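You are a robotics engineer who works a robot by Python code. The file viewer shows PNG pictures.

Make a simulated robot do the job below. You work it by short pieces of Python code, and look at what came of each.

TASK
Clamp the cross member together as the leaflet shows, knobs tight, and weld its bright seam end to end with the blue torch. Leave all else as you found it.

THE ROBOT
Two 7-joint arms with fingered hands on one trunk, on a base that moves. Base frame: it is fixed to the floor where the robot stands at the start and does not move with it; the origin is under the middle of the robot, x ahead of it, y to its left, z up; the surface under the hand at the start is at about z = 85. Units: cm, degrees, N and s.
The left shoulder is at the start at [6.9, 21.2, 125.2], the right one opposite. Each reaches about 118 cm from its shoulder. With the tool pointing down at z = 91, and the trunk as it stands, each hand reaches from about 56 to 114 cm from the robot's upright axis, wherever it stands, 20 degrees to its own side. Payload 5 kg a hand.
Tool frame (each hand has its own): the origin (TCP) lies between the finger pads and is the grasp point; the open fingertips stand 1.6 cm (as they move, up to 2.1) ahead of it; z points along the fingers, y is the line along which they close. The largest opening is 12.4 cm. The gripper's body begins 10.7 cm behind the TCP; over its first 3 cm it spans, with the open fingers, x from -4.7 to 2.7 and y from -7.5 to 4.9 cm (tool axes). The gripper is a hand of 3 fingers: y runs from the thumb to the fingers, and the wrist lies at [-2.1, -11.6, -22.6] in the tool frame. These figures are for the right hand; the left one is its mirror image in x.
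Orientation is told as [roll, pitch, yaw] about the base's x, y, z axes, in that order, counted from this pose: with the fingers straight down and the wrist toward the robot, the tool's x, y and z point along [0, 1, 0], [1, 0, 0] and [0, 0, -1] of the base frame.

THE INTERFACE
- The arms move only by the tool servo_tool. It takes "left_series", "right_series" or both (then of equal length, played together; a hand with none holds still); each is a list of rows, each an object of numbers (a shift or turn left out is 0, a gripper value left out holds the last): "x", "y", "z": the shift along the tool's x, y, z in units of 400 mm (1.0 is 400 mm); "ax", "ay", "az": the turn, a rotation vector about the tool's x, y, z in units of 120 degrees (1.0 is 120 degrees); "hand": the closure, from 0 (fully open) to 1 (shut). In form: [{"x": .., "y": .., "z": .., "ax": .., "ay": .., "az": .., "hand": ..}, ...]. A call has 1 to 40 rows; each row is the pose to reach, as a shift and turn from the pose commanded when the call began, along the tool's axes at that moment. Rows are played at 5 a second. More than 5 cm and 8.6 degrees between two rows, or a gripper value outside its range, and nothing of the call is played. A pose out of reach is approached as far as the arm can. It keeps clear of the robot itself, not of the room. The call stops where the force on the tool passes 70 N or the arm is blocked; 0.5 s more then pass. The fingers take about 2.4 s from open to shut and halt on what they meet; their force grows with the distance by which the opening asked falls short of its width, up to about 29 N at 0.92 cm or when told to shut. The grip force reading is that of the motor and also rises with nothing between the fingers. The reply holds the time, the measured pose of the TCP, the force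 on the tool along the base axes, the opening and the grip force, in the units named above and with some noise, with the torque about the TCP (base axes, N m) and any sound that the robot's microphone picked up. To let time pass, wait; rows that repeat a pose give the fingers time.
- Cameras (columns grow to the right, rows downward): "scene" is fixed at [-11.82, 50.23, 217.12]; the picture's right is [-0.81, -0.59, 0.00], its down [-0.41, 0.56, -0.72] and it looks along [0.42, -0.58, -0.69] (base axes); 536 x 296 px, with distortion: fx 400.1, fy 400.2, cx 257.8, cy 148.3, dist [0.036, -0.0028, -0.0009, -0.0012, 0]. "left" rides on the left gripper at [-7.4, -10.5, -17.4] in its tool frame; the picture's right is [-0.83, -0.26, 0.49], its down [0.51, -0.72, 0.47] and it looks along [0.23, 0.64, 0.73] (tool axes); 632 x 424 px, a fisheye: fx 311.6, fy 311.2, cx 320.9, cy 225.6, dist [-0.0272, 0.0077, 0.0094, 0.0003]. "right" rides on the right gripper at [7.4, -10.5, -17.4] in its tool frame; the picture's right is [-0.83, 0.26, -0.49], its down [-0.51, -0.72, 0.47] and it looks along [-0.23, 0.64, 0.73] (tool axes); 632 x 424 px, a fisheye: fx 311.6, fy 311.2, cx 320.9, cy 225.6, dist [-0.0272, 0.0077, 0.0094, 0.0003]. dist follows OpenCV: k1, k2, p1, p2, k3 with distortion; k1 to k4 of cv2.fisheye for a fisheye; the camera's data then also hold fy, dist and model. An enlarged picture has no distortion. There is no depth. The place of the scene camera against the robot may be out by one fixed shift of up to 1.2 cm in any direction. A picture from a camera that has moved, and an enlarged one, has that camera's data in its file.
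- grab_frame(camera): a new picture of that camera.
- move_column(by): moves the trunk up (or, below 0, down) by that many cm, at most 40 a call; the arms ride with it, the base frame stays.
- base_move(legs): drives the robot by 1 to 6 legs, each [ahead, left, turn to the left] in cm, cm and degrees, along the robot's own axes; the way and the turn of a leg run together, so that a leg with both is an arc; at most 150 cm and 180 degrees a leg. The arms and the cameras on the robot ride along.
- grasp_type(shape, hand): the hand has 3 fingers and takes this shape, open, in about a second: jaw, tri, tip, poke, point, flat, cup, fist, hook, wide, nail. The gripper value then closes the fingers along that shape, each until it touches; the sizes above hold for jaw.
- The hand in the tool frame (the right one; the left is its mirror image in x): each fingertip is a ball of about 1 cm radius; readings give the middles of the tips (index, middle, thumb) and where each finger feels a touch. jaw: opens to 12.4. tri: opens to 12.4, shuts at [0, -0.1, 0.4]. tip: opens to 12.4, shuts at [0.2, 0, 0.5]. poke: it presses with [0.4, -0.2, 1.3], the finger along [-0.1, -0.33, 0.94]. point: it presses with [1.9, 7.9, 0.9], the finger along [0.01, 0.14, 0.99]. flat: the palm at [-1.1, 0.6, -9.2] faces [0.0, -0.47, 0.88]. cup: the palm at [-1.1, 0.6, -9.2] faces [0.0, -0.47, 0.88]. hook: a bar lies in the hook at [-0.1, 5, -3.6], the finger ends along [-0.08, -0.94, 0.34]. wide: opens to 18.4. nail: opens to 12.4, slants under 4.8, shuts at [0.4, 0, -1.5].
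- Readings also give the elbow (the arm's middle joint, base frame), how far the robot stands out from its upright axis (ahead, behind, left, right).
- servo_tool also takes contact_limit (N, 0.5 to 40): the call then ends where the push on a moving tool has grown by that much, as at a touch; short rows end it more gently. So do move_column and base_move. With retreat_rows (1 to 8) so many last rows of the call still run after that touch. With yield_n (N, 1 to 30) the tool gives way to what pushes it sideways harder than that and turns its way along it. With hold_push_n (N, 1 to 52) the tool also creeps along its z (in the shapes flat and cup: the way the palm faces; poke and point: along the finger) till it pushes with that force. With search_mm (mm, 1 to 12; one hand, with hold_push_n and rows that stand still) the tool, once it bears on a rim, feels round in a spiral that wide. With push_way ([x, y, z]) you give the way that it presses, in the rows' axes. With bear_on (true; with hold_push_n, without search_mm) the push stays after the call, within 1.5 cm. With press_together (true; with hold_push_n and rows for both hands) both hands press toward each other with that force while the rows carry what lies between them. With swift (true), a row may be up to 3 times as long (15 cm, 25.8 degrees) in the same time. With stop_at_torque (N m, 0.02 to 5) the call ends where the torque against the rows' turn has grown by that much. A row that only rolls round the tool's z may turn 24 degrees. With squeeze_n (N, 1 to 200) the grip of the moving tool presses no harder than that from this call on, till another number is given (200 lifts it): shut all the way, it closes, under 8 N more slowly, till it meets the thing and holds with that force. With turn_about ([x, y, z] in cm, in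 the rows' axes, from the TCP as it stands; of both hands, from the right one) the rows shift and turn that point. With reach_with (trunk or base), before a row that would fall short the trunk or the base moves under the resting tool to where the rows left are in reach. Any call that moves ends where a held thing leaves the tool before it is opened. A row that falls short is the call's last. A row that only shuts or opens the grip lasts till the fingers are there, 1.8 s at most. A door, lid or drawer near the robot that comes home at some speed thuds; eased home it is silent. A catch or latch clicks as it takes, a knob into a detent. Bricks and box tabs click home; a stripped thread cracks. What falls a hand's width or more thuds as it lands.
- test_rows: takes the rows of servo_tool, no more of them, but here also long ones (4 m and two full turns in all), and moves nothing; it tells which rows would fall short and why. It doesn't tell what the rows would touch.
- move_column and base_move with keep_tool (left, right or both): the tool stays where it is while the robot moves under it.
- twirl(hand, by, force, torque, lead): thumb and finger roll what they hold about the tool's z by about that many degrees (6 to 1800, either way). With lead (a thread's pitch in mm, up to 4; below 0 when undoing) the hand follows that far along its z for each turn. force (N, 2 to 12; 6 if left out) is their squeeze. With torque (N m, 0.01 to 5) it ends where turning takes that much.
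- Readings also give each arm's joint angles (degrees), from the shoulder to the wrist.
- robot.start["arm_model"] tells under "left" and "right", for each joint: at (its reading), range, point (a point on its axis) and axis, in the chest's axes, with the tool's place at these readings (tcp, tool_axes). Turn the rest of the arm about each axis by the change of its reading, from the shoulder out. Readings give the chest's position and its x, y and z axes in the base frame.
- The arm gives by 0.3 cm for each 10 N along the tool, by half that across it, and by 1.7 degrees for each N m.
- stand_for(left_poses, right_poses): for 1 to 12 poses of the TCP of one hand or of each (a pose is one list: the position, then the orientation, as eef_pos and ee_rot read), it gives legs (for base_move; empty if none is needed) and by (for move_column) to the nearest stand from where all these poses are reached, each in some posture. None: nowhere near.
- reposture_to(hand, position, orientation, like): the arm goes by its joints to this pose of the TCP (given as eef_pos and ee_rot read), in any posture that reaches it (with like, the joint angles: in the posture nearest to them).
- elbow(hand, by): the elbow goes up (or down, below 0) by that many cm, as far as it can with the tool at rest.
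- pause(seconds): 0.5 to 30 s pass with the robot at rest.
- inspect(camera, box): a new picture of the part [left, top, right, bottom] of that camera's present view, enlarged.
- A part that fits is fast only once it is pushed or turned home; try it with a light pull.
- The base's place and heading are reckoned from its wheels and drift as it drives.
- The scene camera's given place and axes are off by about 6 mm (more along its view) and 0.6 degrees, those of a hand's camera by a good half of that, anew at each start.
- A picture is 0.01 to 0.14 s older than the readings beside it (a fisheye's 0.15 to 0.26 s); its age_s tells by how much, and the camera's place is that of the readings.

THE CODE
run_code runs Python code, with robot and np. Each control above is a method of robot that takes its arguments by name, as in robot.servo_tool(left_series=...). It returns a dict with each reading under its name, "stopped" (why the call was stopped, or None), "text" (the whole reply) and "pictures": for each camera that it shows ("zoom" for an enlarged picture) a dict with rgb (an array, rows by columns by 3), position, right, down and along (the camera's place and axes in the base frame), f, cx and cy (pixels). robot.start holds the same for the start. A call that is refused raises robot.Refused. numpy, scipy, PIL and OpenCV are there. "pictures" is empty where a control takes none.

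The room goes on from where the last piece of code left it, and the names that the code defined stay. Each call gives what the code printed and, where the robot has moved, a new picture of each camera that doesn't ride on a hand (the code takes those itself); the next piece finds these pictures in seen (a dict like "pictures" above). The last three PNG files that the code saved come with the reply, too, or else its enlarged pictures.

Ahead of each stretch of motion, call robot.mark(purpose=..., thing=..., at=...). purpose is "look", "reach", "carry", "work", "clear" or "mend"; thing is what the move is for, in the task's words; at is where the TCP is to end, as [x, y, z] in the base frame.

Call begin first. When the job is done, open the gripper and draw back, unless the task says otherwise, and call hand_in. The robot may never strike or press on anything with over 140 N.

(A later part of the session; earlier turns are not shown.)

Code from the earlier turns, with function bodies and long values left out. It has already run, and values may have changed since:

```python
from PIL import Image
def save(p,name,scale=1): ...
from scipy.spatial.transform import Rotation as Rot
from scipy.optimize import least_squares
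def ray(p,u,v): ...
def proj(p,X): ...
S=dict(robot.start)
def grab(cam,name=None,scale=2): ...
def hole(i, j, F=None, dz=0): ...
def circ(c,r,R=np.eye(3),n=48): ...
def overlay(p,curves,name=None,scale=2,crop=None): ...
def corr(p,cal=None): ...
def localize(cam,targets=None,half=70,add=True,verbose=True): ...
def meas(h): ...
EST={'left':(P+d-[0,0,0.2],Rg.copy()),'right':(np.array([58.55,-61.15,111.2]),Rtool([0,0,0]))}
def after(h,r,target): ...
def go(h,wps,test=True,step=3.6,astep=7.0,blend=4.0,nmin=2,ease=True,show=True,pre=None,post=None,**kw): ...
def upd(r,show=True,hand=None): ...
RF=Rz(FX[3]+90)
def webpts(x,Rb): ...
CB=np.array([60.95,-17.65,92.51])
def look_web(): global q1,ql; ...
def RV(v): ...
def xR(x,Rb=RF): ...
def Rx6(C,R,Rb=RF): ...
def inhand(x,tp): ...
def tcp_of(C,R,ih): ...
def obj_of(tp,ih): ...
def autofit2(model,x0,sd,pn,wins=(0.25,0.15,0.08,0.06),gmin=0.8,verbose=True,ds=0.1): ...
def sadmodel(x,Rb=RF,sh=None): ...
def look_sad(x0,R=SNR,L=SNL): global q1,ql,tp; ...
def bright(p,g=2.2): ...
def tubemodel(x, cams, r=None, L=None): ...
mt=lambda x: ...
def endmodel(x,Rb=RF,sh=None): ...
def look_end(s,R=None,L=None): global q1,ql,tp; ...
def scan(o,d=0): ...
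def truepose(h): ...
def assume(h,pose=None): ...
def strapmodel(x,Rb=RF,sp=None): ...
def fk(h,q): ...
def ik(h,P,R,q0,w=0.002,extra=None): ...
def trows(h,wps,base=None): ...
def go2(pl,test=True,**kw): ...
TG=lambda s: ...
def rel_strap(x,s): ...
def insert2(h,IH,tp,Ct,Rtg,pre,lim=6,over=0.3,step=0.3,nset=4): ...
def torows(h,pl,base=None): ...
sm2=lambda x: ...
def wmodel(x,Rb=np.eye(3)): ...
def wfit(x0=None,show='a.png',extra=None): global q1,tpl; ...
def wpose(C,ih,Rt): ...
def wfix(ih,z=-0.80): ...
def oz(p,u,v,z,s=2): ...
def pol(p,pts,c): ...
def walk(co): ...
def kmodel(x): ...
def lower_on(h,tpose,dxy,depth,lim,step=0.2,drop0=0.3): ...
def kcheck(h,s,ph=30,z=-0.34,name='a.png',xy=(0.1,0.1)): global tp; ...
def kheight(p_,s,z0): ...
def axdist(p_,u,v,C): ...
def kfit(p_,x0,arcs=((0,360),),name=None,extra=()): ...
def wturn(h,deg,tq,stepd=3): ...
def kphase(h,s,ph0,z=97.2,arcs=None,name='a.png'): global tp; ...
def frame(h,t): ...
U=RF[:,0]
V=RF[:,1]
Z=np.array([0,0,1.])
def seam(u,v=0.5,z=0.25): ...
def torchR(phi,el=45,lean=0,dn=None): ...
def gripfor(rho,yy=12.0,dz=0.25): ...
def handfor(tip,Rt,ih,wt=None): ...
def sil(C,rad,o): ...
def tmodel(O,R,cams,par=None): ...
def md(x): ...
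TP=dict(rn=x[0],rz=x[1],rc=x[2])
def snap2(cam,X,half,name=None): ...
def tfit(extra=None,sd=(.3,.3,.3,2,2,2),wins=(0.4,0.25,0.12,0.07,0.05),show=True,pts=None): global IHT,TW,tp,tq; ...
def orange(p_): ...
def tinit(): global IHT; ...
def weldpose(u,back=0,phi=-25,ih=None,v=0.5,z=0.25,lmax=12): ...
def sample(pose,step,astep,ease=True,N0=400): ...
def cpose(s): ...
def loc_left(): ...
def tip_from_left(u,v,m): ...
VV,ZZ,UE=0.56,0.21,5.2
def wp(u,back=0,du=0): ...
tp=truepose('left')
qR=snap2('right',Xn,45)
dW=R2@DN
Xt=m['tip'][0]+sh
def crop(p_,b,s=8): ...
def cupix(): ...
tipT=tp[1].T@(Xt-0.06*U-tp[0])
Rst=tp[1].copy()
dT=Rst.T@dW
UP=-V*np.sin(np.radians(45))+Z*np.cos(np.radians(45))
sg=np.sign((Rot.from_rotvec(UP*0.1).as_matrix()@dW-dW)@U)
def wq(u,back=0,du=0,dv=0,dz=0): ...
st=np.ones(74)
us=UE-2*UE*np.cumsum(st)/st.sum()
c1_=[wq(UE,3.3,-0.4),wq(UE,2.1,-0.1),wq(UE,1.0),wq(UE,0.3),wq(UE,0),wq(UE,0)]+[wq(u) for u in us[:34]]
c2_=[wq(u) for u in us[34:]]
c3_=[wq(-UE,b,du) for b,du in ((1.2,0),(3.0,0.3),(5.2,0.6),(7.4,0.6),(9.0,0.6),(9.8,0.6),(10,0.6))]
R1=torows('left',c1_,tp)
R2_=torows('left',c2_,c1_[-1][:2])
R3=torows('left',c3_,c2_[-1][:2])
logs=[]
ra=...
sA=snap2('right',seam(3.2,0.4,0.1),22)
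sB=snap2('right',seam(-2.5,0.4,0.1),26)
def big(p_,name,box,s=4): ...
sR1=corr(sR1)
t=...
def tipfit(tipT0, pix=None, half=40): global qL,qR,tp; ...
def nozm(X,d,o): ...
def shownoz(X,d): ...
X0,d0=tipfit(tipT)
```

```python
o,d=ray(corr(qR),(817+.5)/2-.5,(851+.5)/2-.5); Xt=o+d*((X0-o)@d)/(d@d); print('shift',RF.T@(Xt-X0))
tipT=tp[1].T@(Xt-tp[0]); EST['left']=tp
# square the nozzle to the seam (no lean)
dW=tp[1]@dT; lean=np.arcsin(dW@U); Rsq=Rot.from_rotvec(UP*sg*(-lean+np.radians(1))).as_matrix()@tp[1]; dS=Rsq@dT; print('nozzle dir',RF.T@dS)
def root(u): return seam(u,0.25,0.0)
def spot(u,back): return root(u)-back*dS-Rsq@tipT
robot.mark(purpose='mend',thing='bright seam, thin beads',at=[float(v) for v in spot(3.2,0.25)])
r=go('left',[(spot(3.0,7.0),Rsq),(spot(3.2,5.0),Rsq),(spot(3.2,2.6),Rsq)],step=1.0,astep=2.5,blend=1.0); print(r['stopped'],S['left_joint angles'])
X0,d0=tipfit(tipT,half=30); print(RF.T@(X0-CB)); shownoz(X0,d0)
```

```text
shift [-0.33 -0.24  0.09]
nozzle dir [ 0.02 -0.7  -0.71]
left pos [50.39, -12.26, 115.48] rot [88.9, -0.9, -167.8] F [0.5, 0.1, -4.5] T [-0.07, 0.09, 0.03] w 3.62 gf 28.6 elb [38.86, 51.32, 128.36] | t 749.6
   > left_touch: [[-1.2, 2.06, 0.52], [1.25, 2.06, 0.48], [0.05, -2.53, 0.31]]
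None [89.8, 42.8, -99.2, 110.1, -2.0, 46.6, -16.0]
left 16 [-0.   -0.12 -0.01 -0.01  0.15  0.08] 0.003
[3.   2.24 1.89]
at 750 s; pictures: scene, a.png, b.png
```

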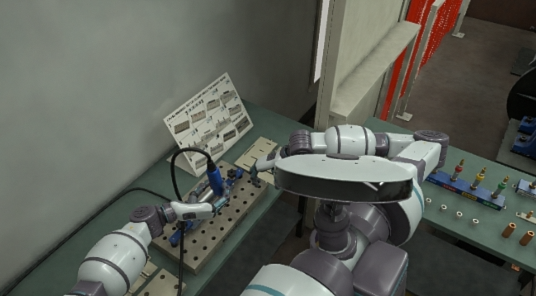

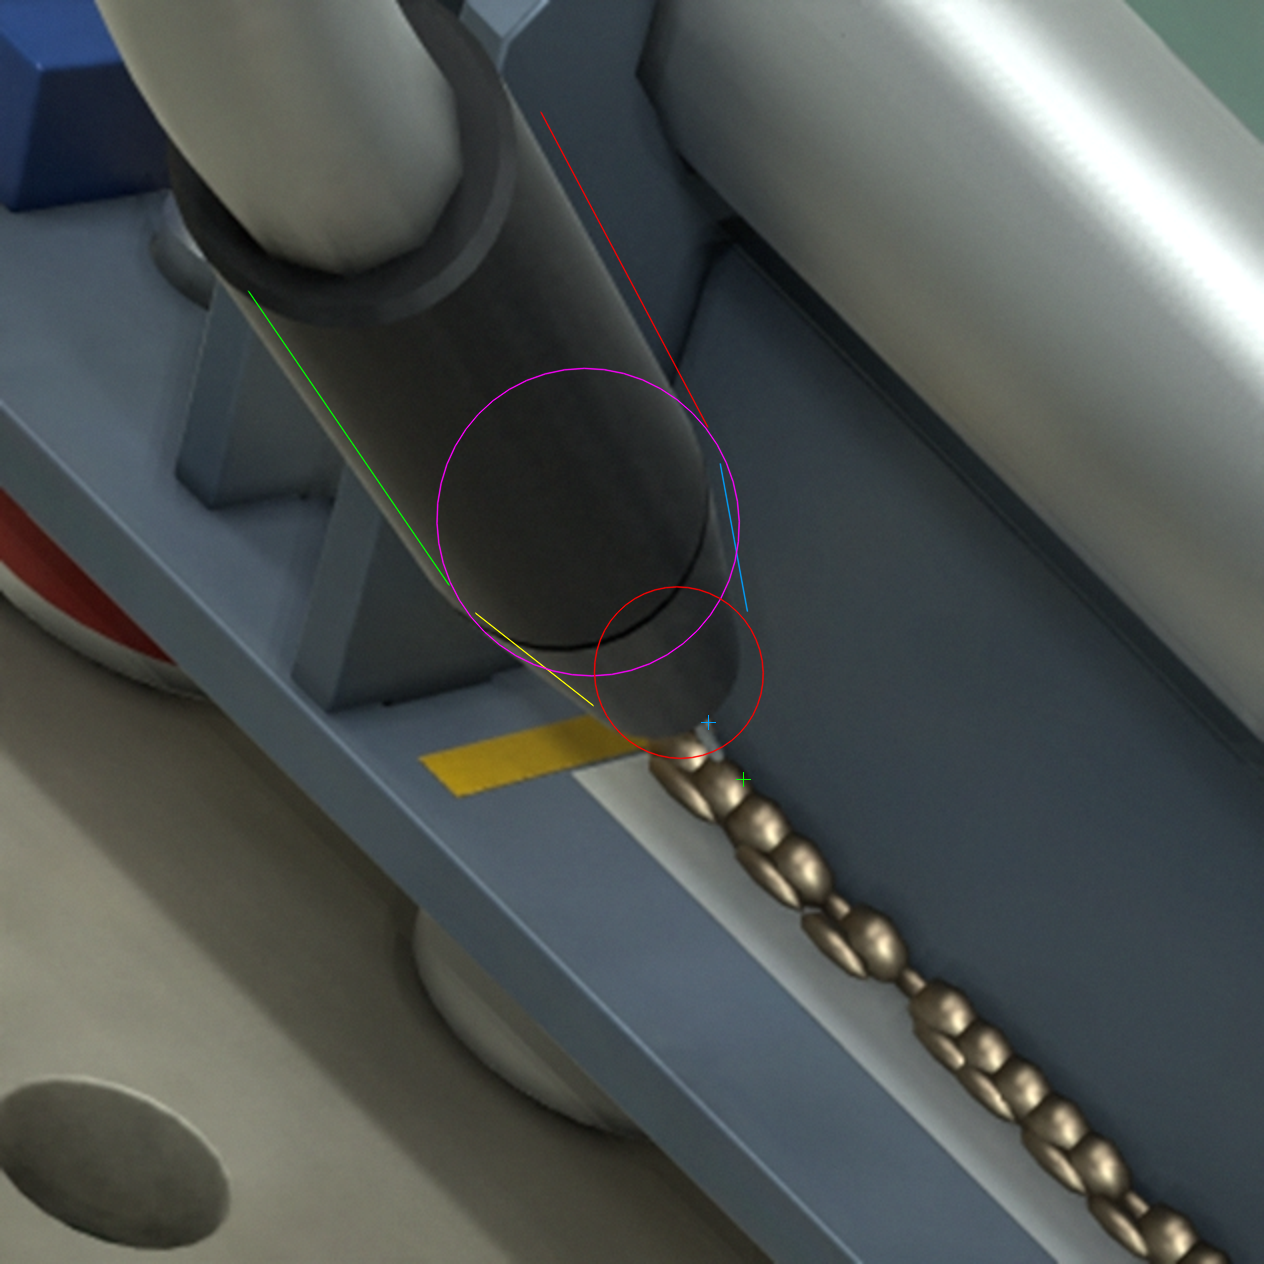

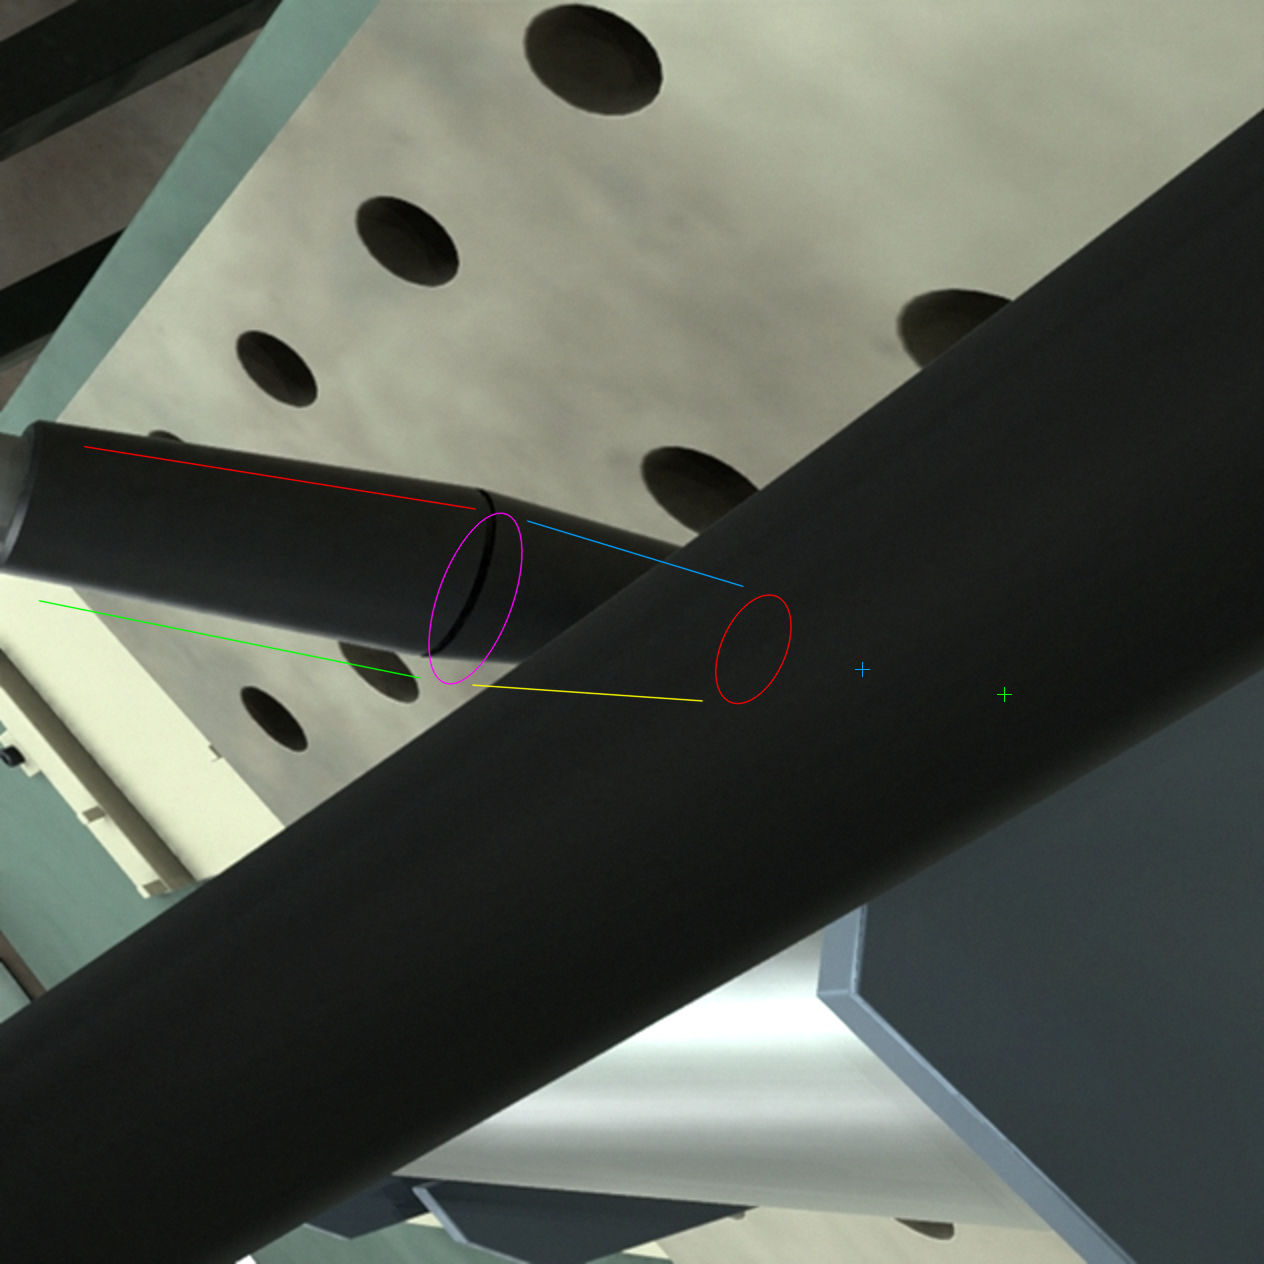

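```python
print(TP)
shownoz(X0,d0)
print([ (a,b.round(1)) for a,b in orange(qR)[:4]],[ (a,b.round(1)) for a,b in orange(qL)[:4]])
print(proj(corr(qR),X0-1.25*d0),proj(corr(qL),X0-1.25*d0))
```

```text
{'rn': np.float64(0.6698187147534005), 'rz': np.float64(0.9474350815287019), 'rc': np.float64(0.5659933391783533)}
[(402, array([  9.9, 278.9])), (9, array([ 30., 299.]))] []
[[346.27 348.  ]] [[402.03 328.95]]
at 750 s; pictures: a.png, b.png
```

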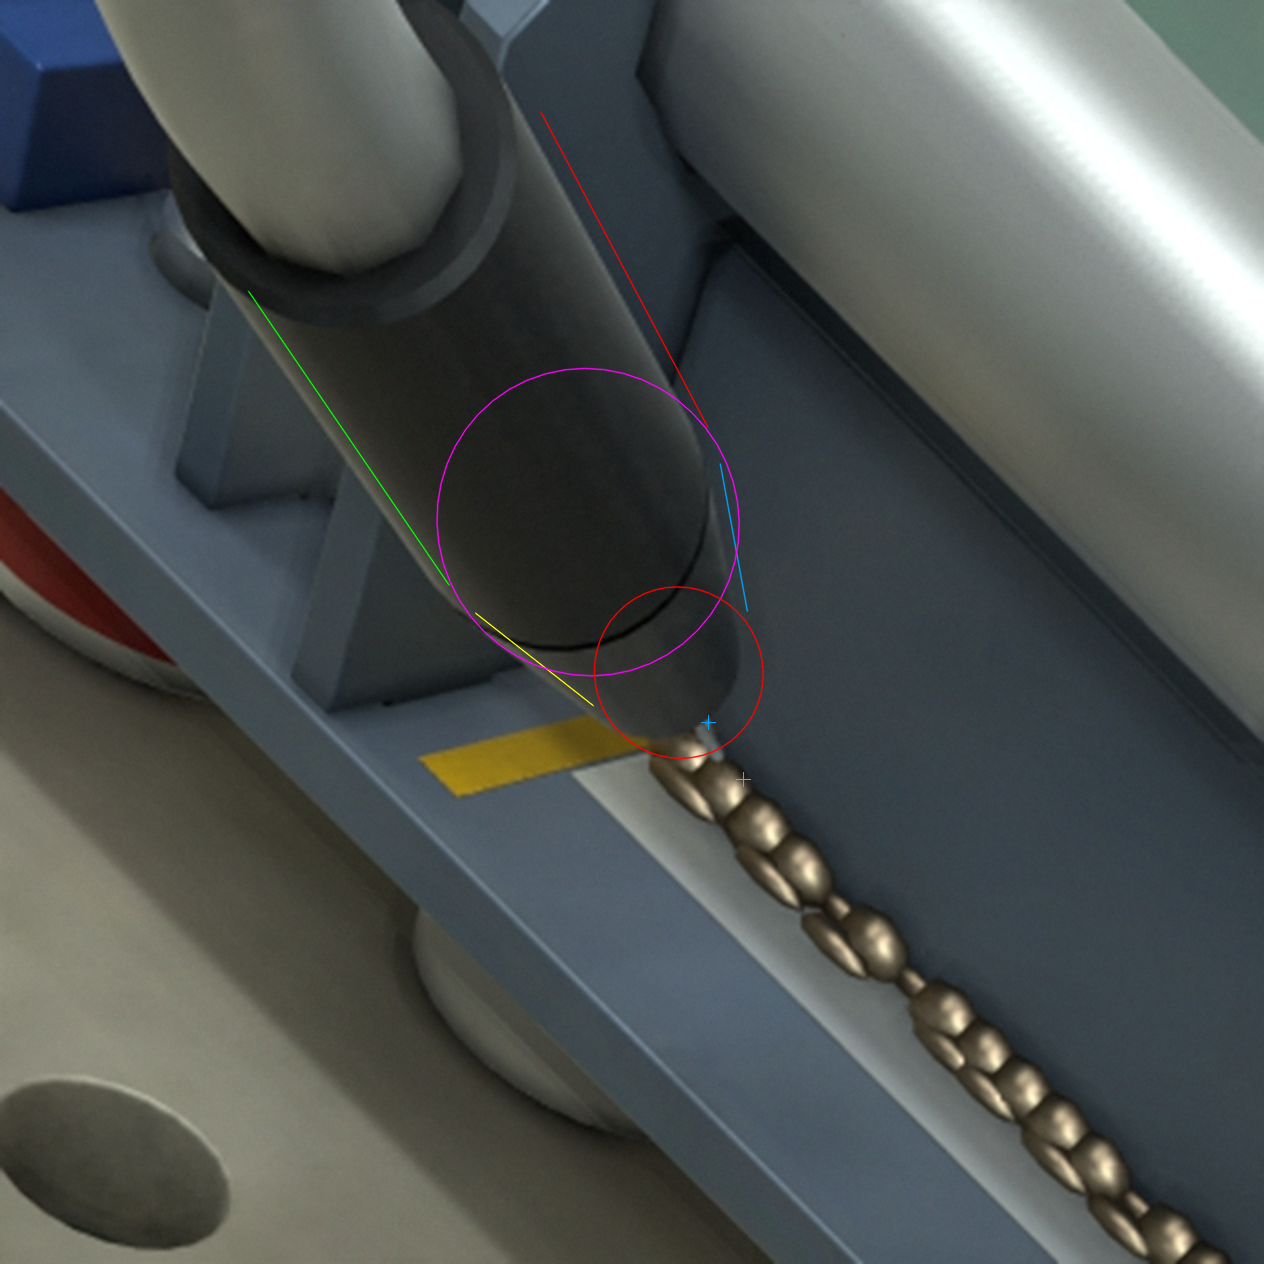

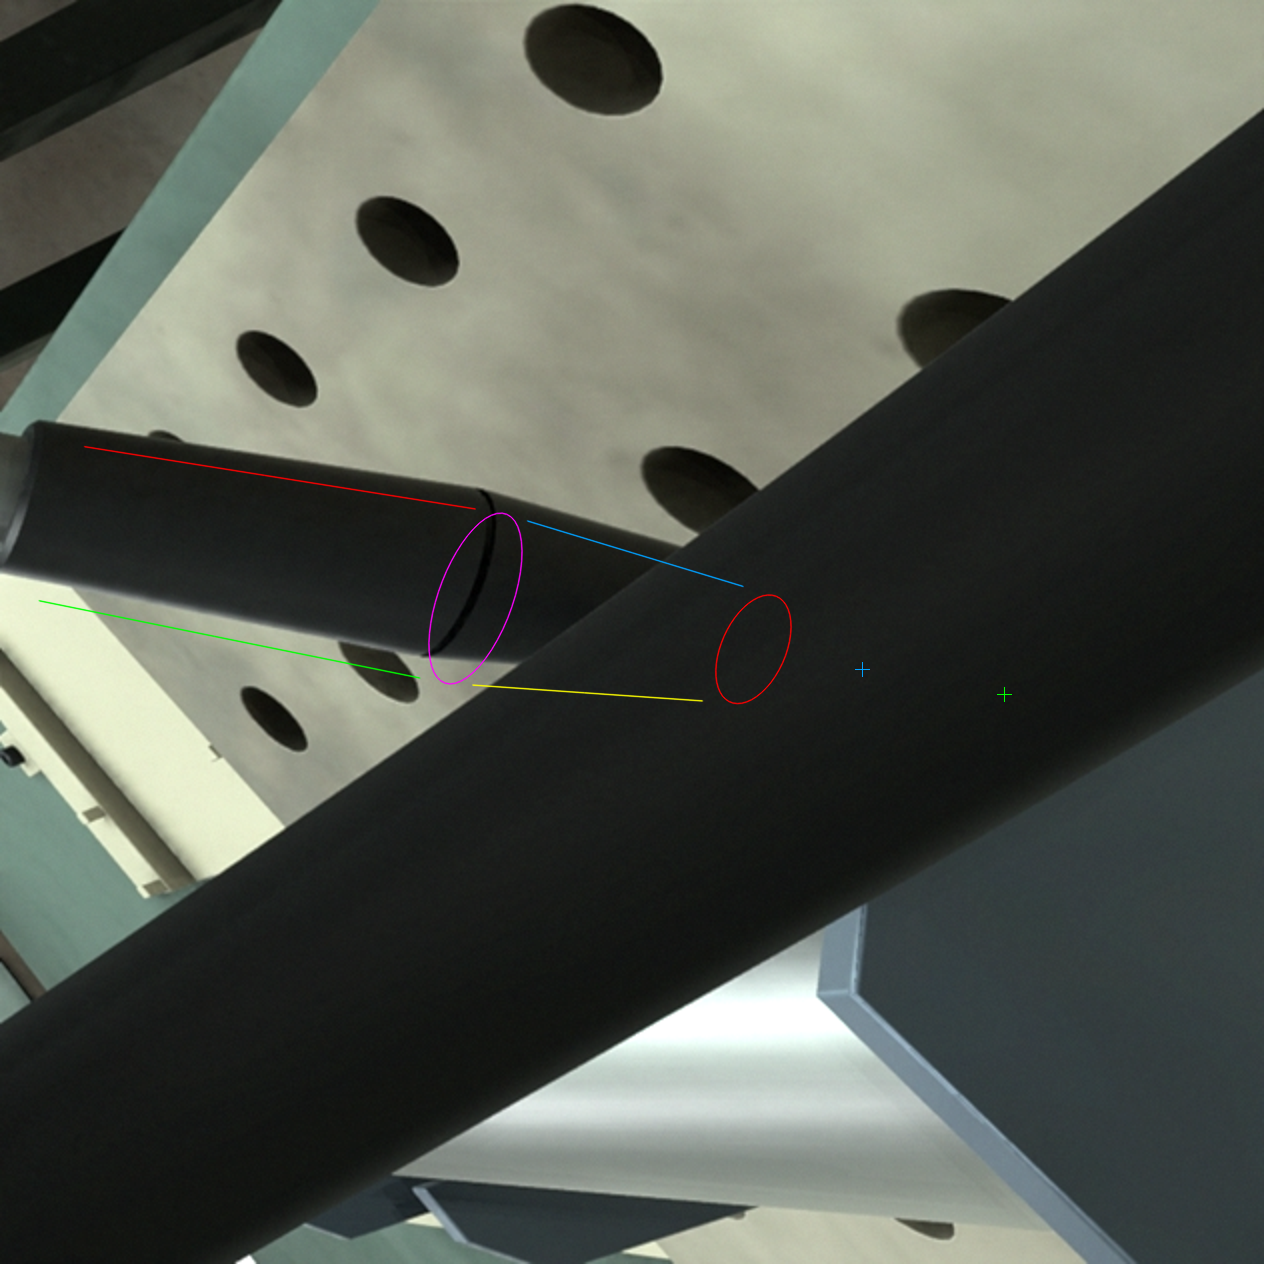

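```python
def uvz(X): 
    X=np.array(X)-CB; return np.array([X@U,X@V,X@Z]).round(2)
def noz2(X,d,o):
    m=nozm(X,d,o)
    a=np.cross(d,[0,0,1.]); a/=np.linalg.norm(a); Rn=np.stack([a,np.cross(d,a),d],1)
    c_=circ(X-3.55*d,TP['rz'],Rn); 
    m['ring']=c_
    return m
def dist_curve(p_,C,pt):
    uv=(proj(p_,C)+.5)*2-.5; pt=np.array(pt,float)
    if len(uv)<=4:
        t=uv[-1]-uv[0]; t/=np.linalg.norm(t); return (pt-uv[0])@np.array([-t[1],t[0]])
    a,b=uv[:-1],uv[1:]; t=b-a; s_=np.clip(((pt-a)*t).sum(1)/((t*t).sum(1)+1e-9),0,1); dd=np.linalg.norm(a+s_[:,None]*t-pt,axis=1); i=dd.argmin()
    return dd[i]*np.sign(t[i,0]*(pt-a[i])[1]-t[i,1]*(pt-a[i])[0])
def Xd(x):
    a=np.cross(d0,[0,0,1.]); a/=np.linalg.norm(a); b=np.cross(d0,a); d=d0+np.radians(x[3])*a+np.radians(x[4])*b
    return X0+x[:3],d/np.linalg.norm(d)
cR,cL=corr(qR),corr(qL)
obsR={'ring':[(520,641),(560,648),(620,634),(680,585),(703,525)],'nozA':[(520,105),(600,250),(685,410)],'nozB':[(235,297),(340,455),(436,585)]}
obsL={'ring':[(492,510),(492,545),(470,610),(440,648)],'nozA':[(60,424),(300,460),(470,487)],'nozB':[(30,576),(230,618),(410,653)]}
def res_(x):
    X,d=Xd(x); r=[]
    for c_,ob in ((cR,obsR),(cL,obsL)):
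        m=noz2(X,d,c_['position'])
        for k_,pts in ob.items(): r+=[dist_curve(c_,m[k_],q) for q in pts]
    r+=list(2*((proj(cR,X)[0]+.5)*2-.5-np.array([719,758])))
    return np.r_[r,x[3:]/0.5]
s_=least_squares(res_,np.zeros(5)); print(s_.x,s_.fun.round(1))
X1,d1=Xd(s_.x); print(uvz(X1),uvz(CB+d1), 'model',uvz(X0))
for p_,nm in ((qR,'a.png'),(qL,'b.png')):
    m=noz2(X1,d1,corr(p_)['position']); overlay(bright(p_,1.6),list(m.values())+[np.array([root(u_)]) for u_ in (3.2,2.4,0.0)],nm)
print(cR['position'],cL['position'])
```

```text
[ 0.02  0.25 -0.04  1.05 -0.1 ] [  2.2  -0.2  -0.5  -2.2  -0.5  -8.2  -8.1  -5.2  -1.6   3.1  -0.9 -13.    9.2  14.1 -13.5  -3.1  -6.1  -6.8  -9.8  -9.  -11.   -0.2  -0.3   2.1  -0.2]
[3.25 2.22 1.85] [-0.01 -0.7  -0.71] model [3.   2.24 1.89]
[ 33.27 -32.16 114.95] [ 56.61   7.11 108.21]
at 750 s; pictures: a.png, b.png
```

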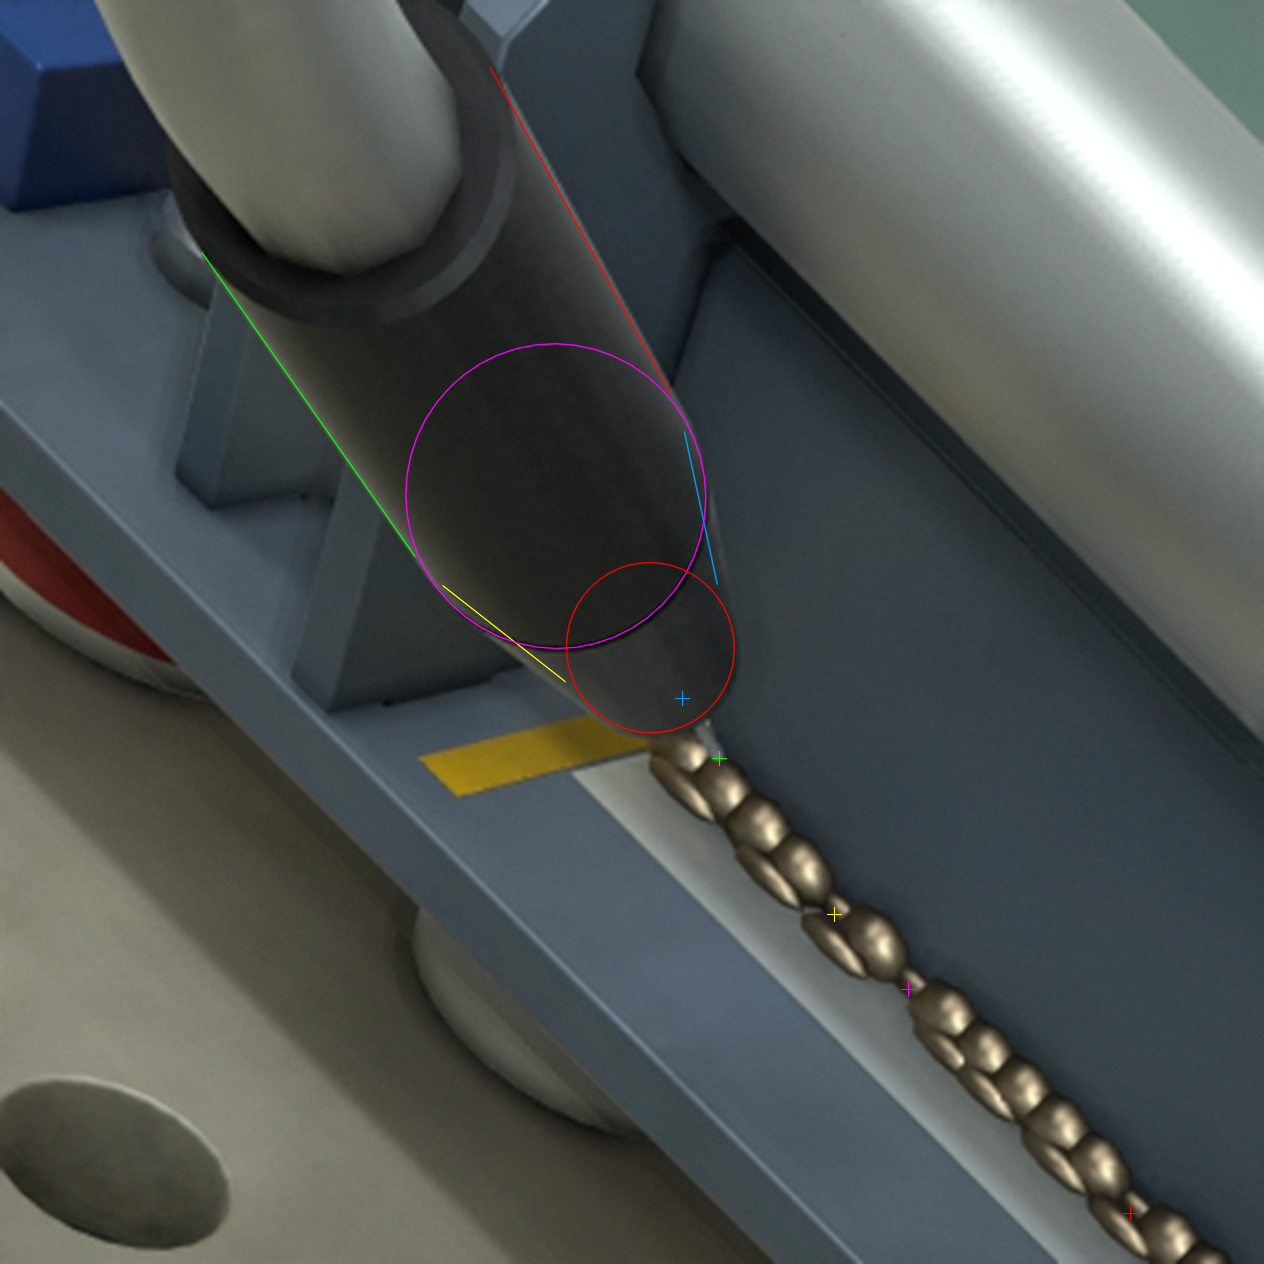

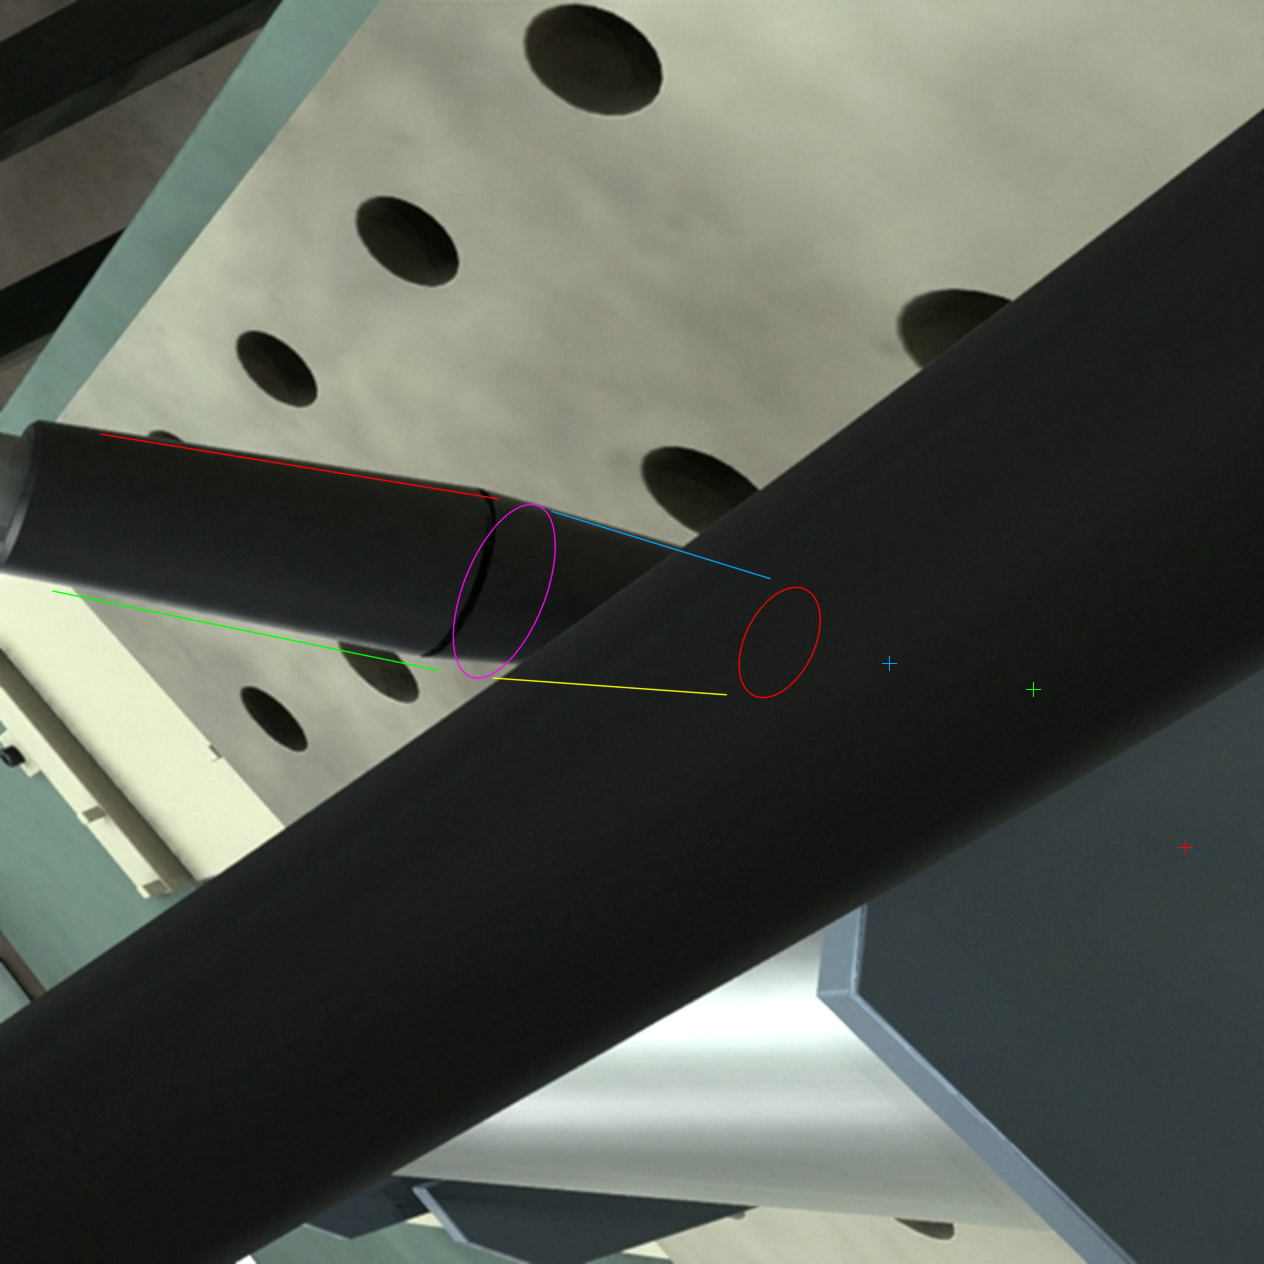

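```python
def noz2(X,d,o,rz=None,sr=-3.55):
    rz=rz or TP['rz']; m={}
    m['nozA'],m['nozB']=sil([X+d*s for s in (-7.1,-5.5,-3.8)],rz,o)
    C=X+sr*d; a=o-C; a-=d*(a@d); a/=np.linalg.norm(a); b=np.cross(d,a); th=np.radians(np.linspace(-85,85,35))
    m['ring']=C+rz*(np.outer(np.cos(th),a)+np.outer(np.sin(th),b)); m['tip']=np.array([X]); m['ax']=np.array([X,X+3*d]); return m
def fitnoz(obsR,obsL,tipR,wt=2):
    cR,cL=corr(qR),corr(qL)
    def res_(x):
        X,d=Xd(x); r=[]
        for c_,ob in ((cR,obsR),(cL,obsL)):
            m=noz2(X,d,c_['position'],TP['rz']+x[5],-3.55+x[6])
            for k_,pts in ob.items(): r+=[dist_curve(c_,m[k_],q) for q in pts]
        if tipR is not None: r+=list(wt*((proj(cR,X)[0]+.5)*2-.5-np.array(tipR)))
        return np.r_[r,x[3:5]/0.5,x[5]/0.02,x[6]/0.02]
    s_=least_squares(res_,np.zeros(7)); print(s_.x,s_.fun.round(1))
    X1,d1=Xd(s_.x); print('tip',uvz(X1),'dir',uvz(CB+d1),'model',uvz(X0))
    for p_,nm in ((qR,'a.png'),(qL,'b.png')):
        m=noz2(X1,d1,corr(p_)['position'],TP['rz']+s_.x[5],-3.55+s_.x[6]); overlay(bright(p_,1.6),list(m.values())+[np.array([root(u_)]) for u_ in (3.2,2.4,0.0)],nm)
    return X1,d1
X1,d1=fitnoz(obsR,obsL,(719,758))
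```

```text
[-0.29  0.03  0.21  1.18 -0.1   0.01  0.  ] [  2.9  -0.5  -1.9  -3.8  -1.1  -6.3  -6.1  -3.1  -6.4  -1.3  -4.9  -4.4  -1.    2.5   6.5  -5.   -8.3  -9.2 -11.6 -11.1 -13.3  -0.9   0.7   2.4  -0.2   0.4
   0.2]
tip [3.04 2.53 2.09] dir [-0.01 -0.7  -0.71] model [3.   2.24 1.89]
at 750 s; pictures: a.png, b.png
```

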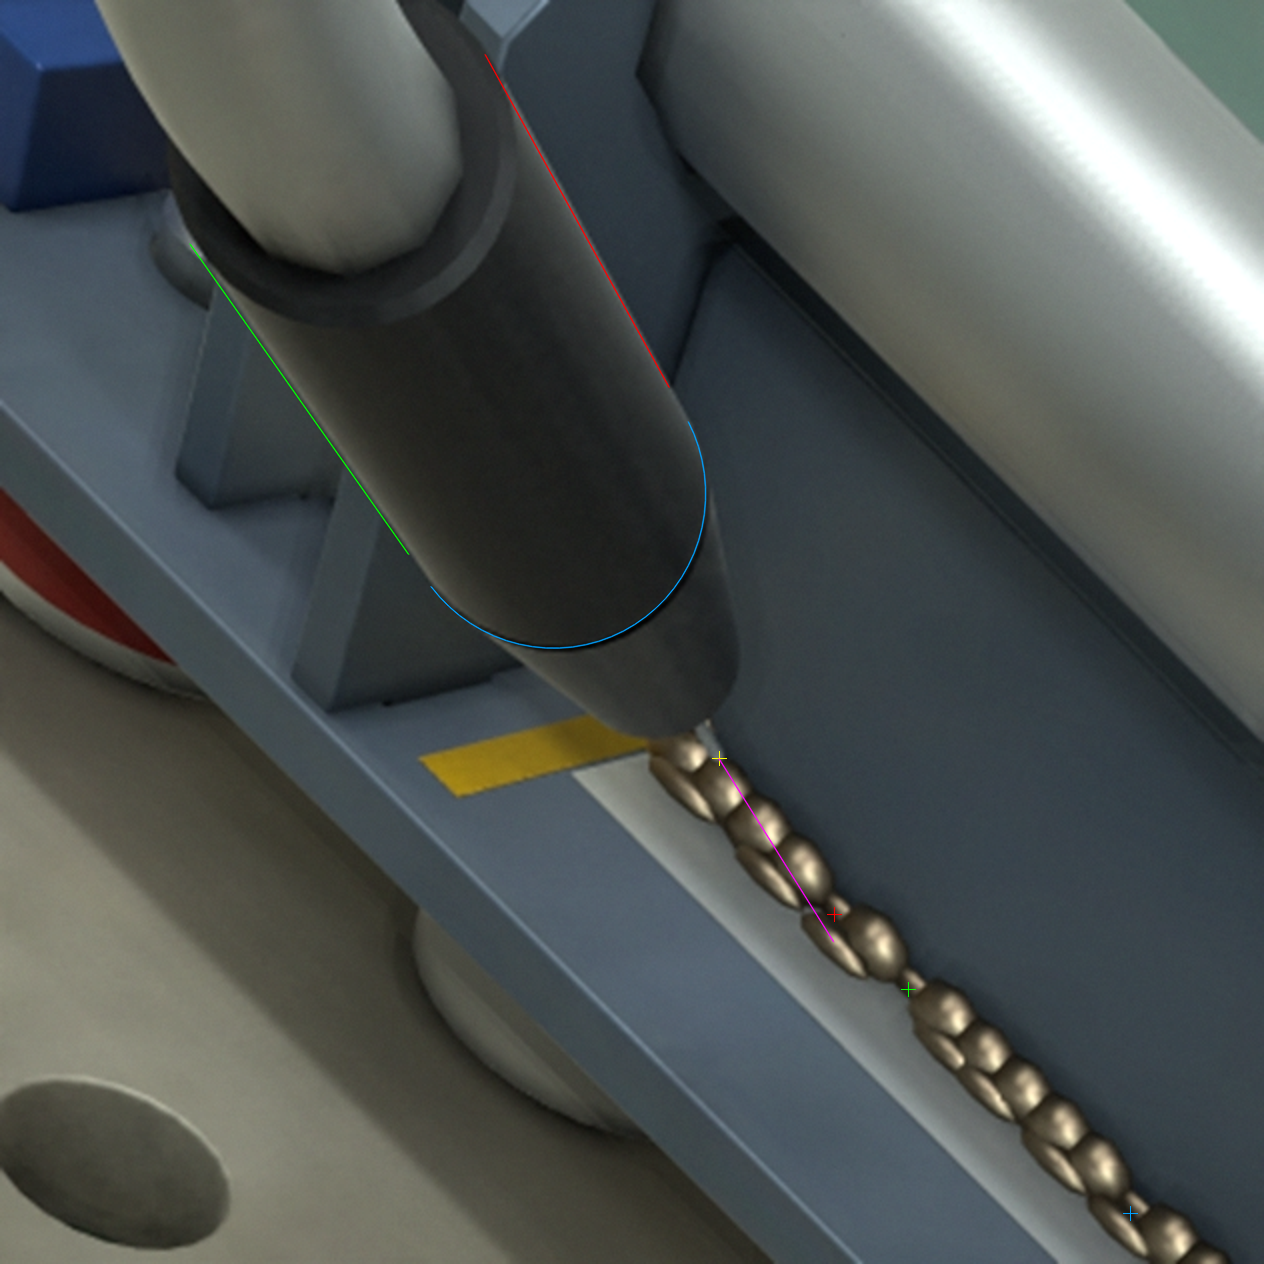

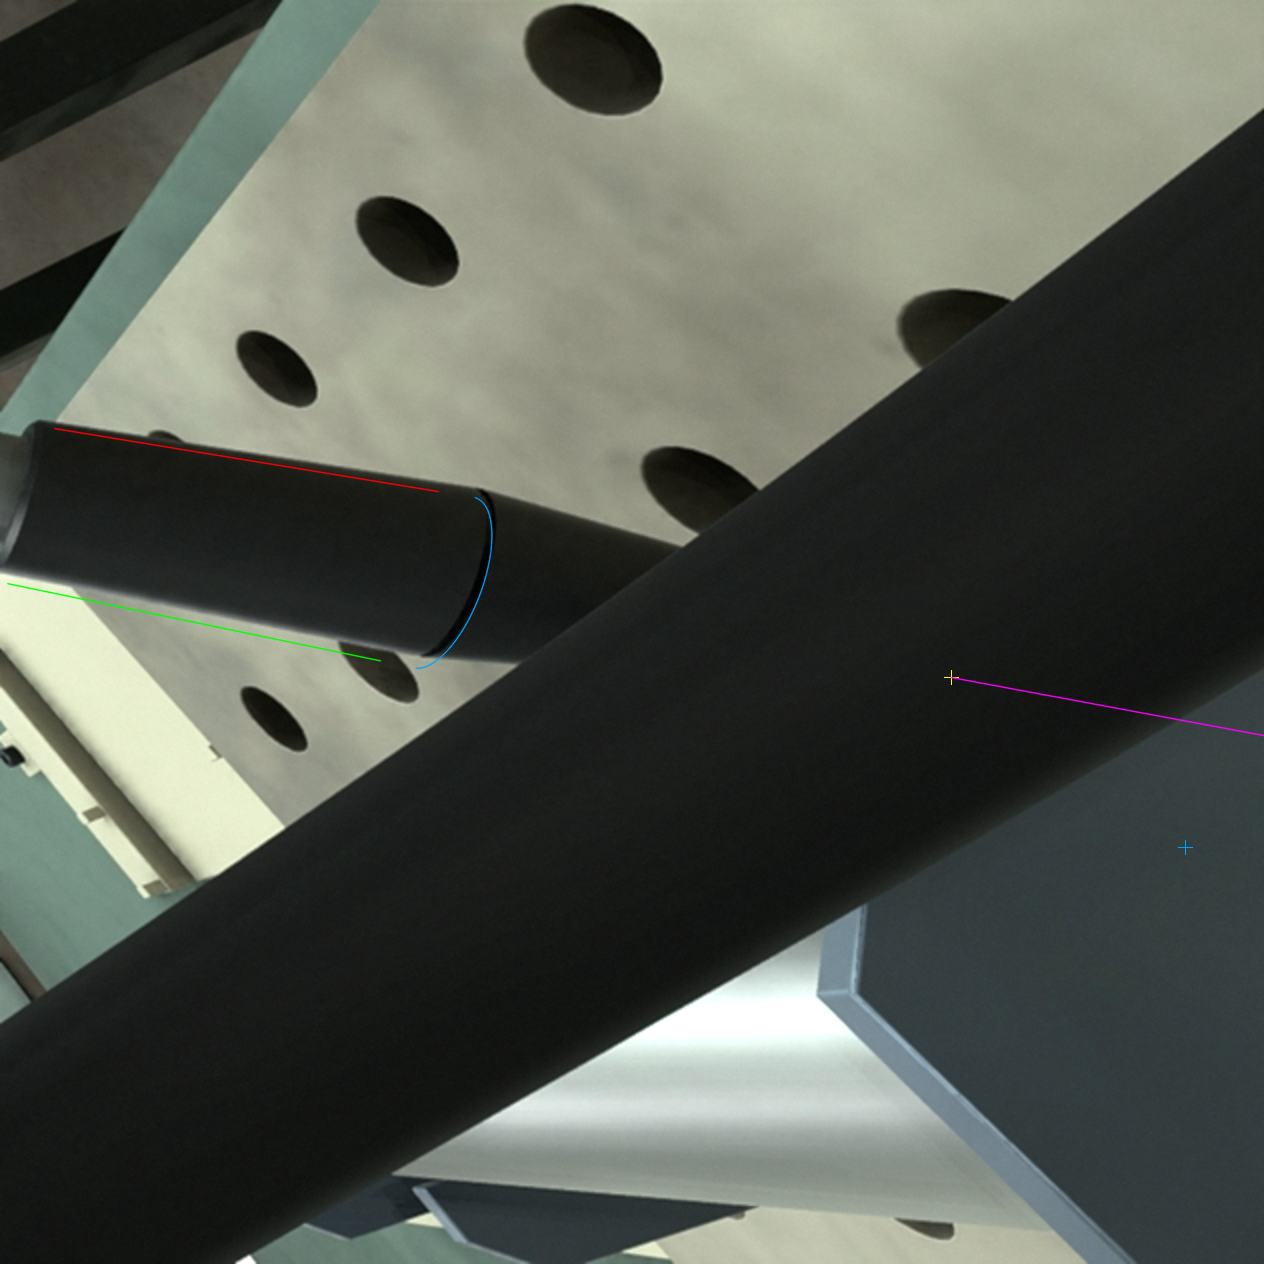

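```python
NUP=(Z-V)/np.sqrt(2)
def settip(X1,d1):
    global tipT,dT,dS,Rsq
    EST['left']=(tp[0].copy(),tp[1].copy()); Rsq=tp[1].copy(); tipT=Rsq.T@(X1-tp[0]); dS=d1.copy(); dT=Rsq.T@d1
def sp(u,back,up=0.07): return (spot(u,back)+up*NUP,Rsq,None)
settip(X1,d1); print(tipT)
pl=[sp(3.2,2.7),sp(3.2,2.0),sp(3.2,1.15),sp(3.2,0.45),sp(3.2,0.25),sp(3.2,0.25),sp(3.2,1.1),sp(3.1,2.0),sp(2.7,2.4),sp(2.45,2.45),sp(2.4,2.45)]
rows=torows('left',pl); print(robot.test_rows(left_series=rows)['text'])
robot.mark(purpose='mend',thing='thin bead of the bright seam, with the blue torch',at=list(map(float,pl[-1][0])))
r=robot.servo_tool(left_series=rows); upd(r,True,'left'); after('left',r,pl[-1][:2])
z1=snap2('right',seam(2.0,0.4,0.1),26); save(bright(z1,1.4),'a.png',2)
```

```text
[-20.63  -7.63   4.56]
every row is in reach
left fingertips at the last pose, as now bent (base frame): [[48.3, -14.0, 113.9], [48.4, -14.0, 116.4], [54.2, -12.5, 115.0]]
left pos [50.96, -12.81, 115.04] rot [88.8, -0.9, -167.7] F [0.3, 0.6, -3.7] T [-0.03, 0.08, -0.01] w 3.62 gf 29.2 elb [38.92, 50.55, 128.02] | t 752.3
   > left_touch: [[-1.2, 2.15, 0.43], [1.26, 2.17, 0.49], [-0.05, -2.5, 0.34]]
at 752 s; pictures: scene, a.png
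```

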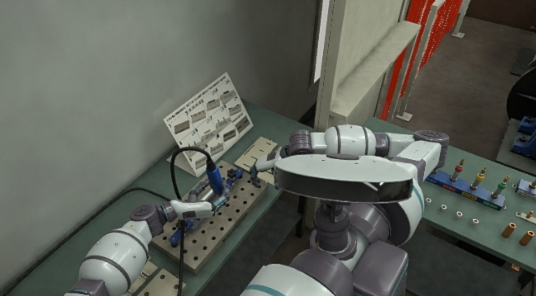

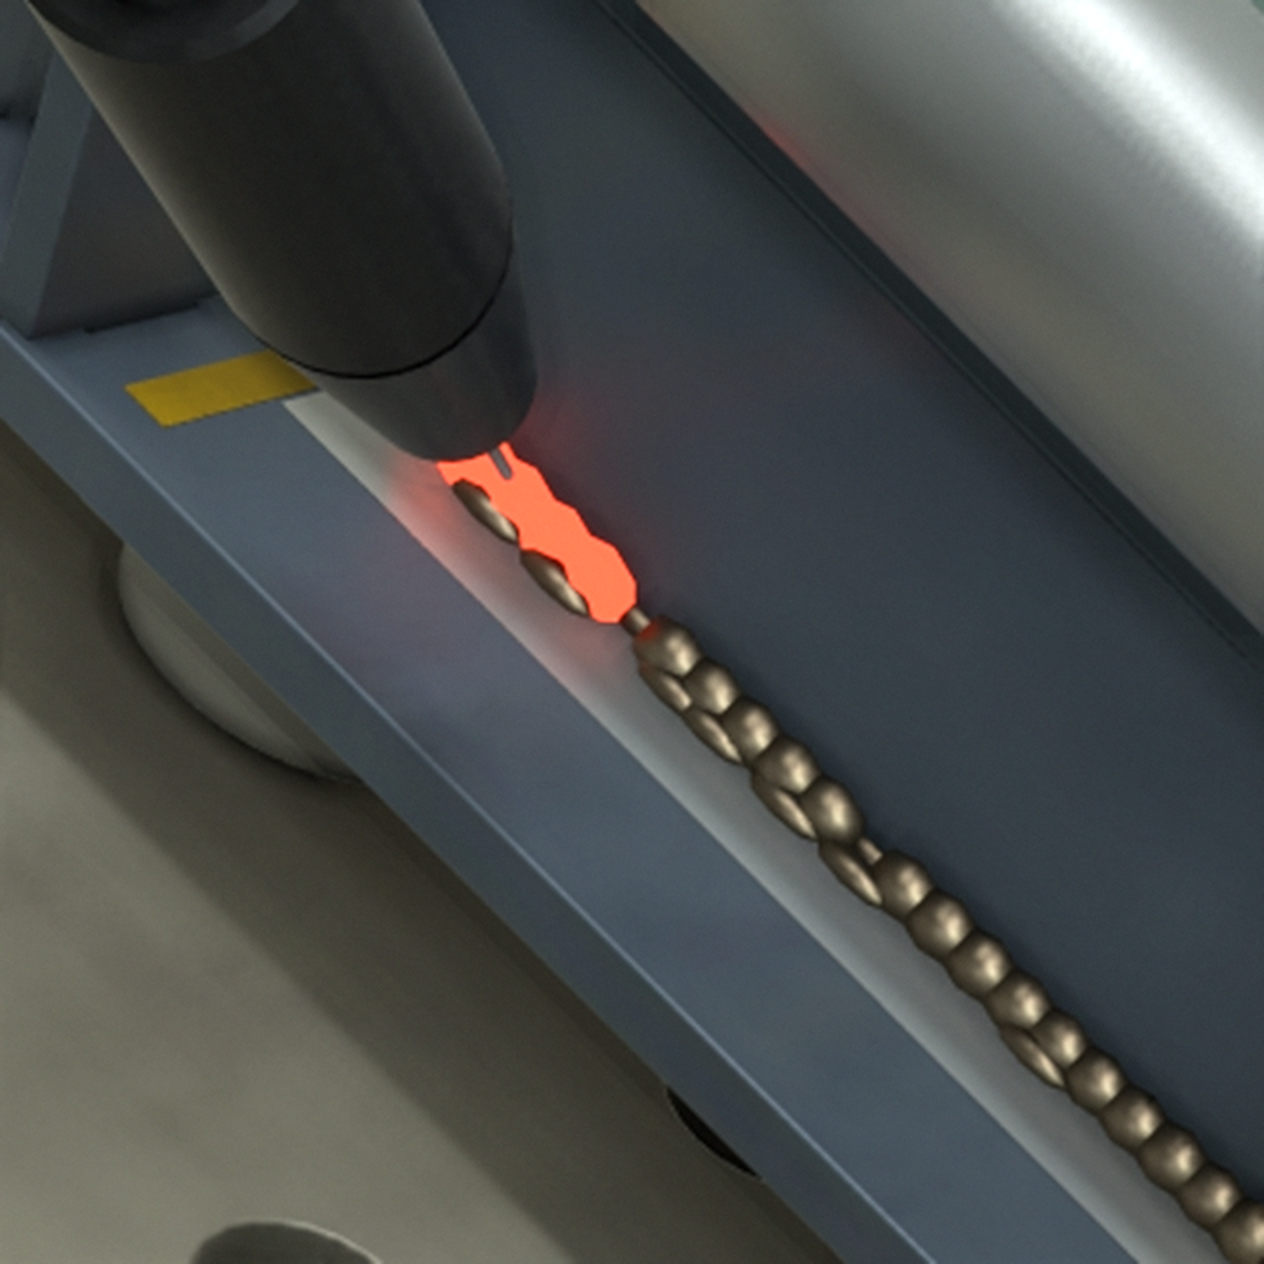

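```python
upd(robot.pause(seconds=3),True,'left')
X0,d0=tipfit(tipT,half=30); print(uvz(X0))
for p_,nm in ((qR,'a.png'),(qL,'b.png')):
    m=noz2(X0,d0,corr(p_)['position']); overlay(bright(p_,1.6),list(m.values())+[np.array([root(u_)]) for u_ in (3.2,2.4,0.0)],nm)
print(S['clock'])
```

```text
left pos [50.97, -12.84, 115.03] rot [88.8, -0.9, -167.7] F [-0.09, 0.15, -4.53] T [-0.06, 0.08, 0.02] w 3.58 gf 29.5 elb [38.92, 50.55, 128.02] | t 755.3
   > left_touch: [[-1.2, 2.09, 0.42], [1.27, 2.16, 0.54], [-0.02, -2.49, 0.24]]
left 13 [-0.02  0.    0.01  0.   -0.03  0.01] 0.002
[2.58 1.73 1.7 ]
755.3
at 755 s; pictures: scene, a.png, b.png
```

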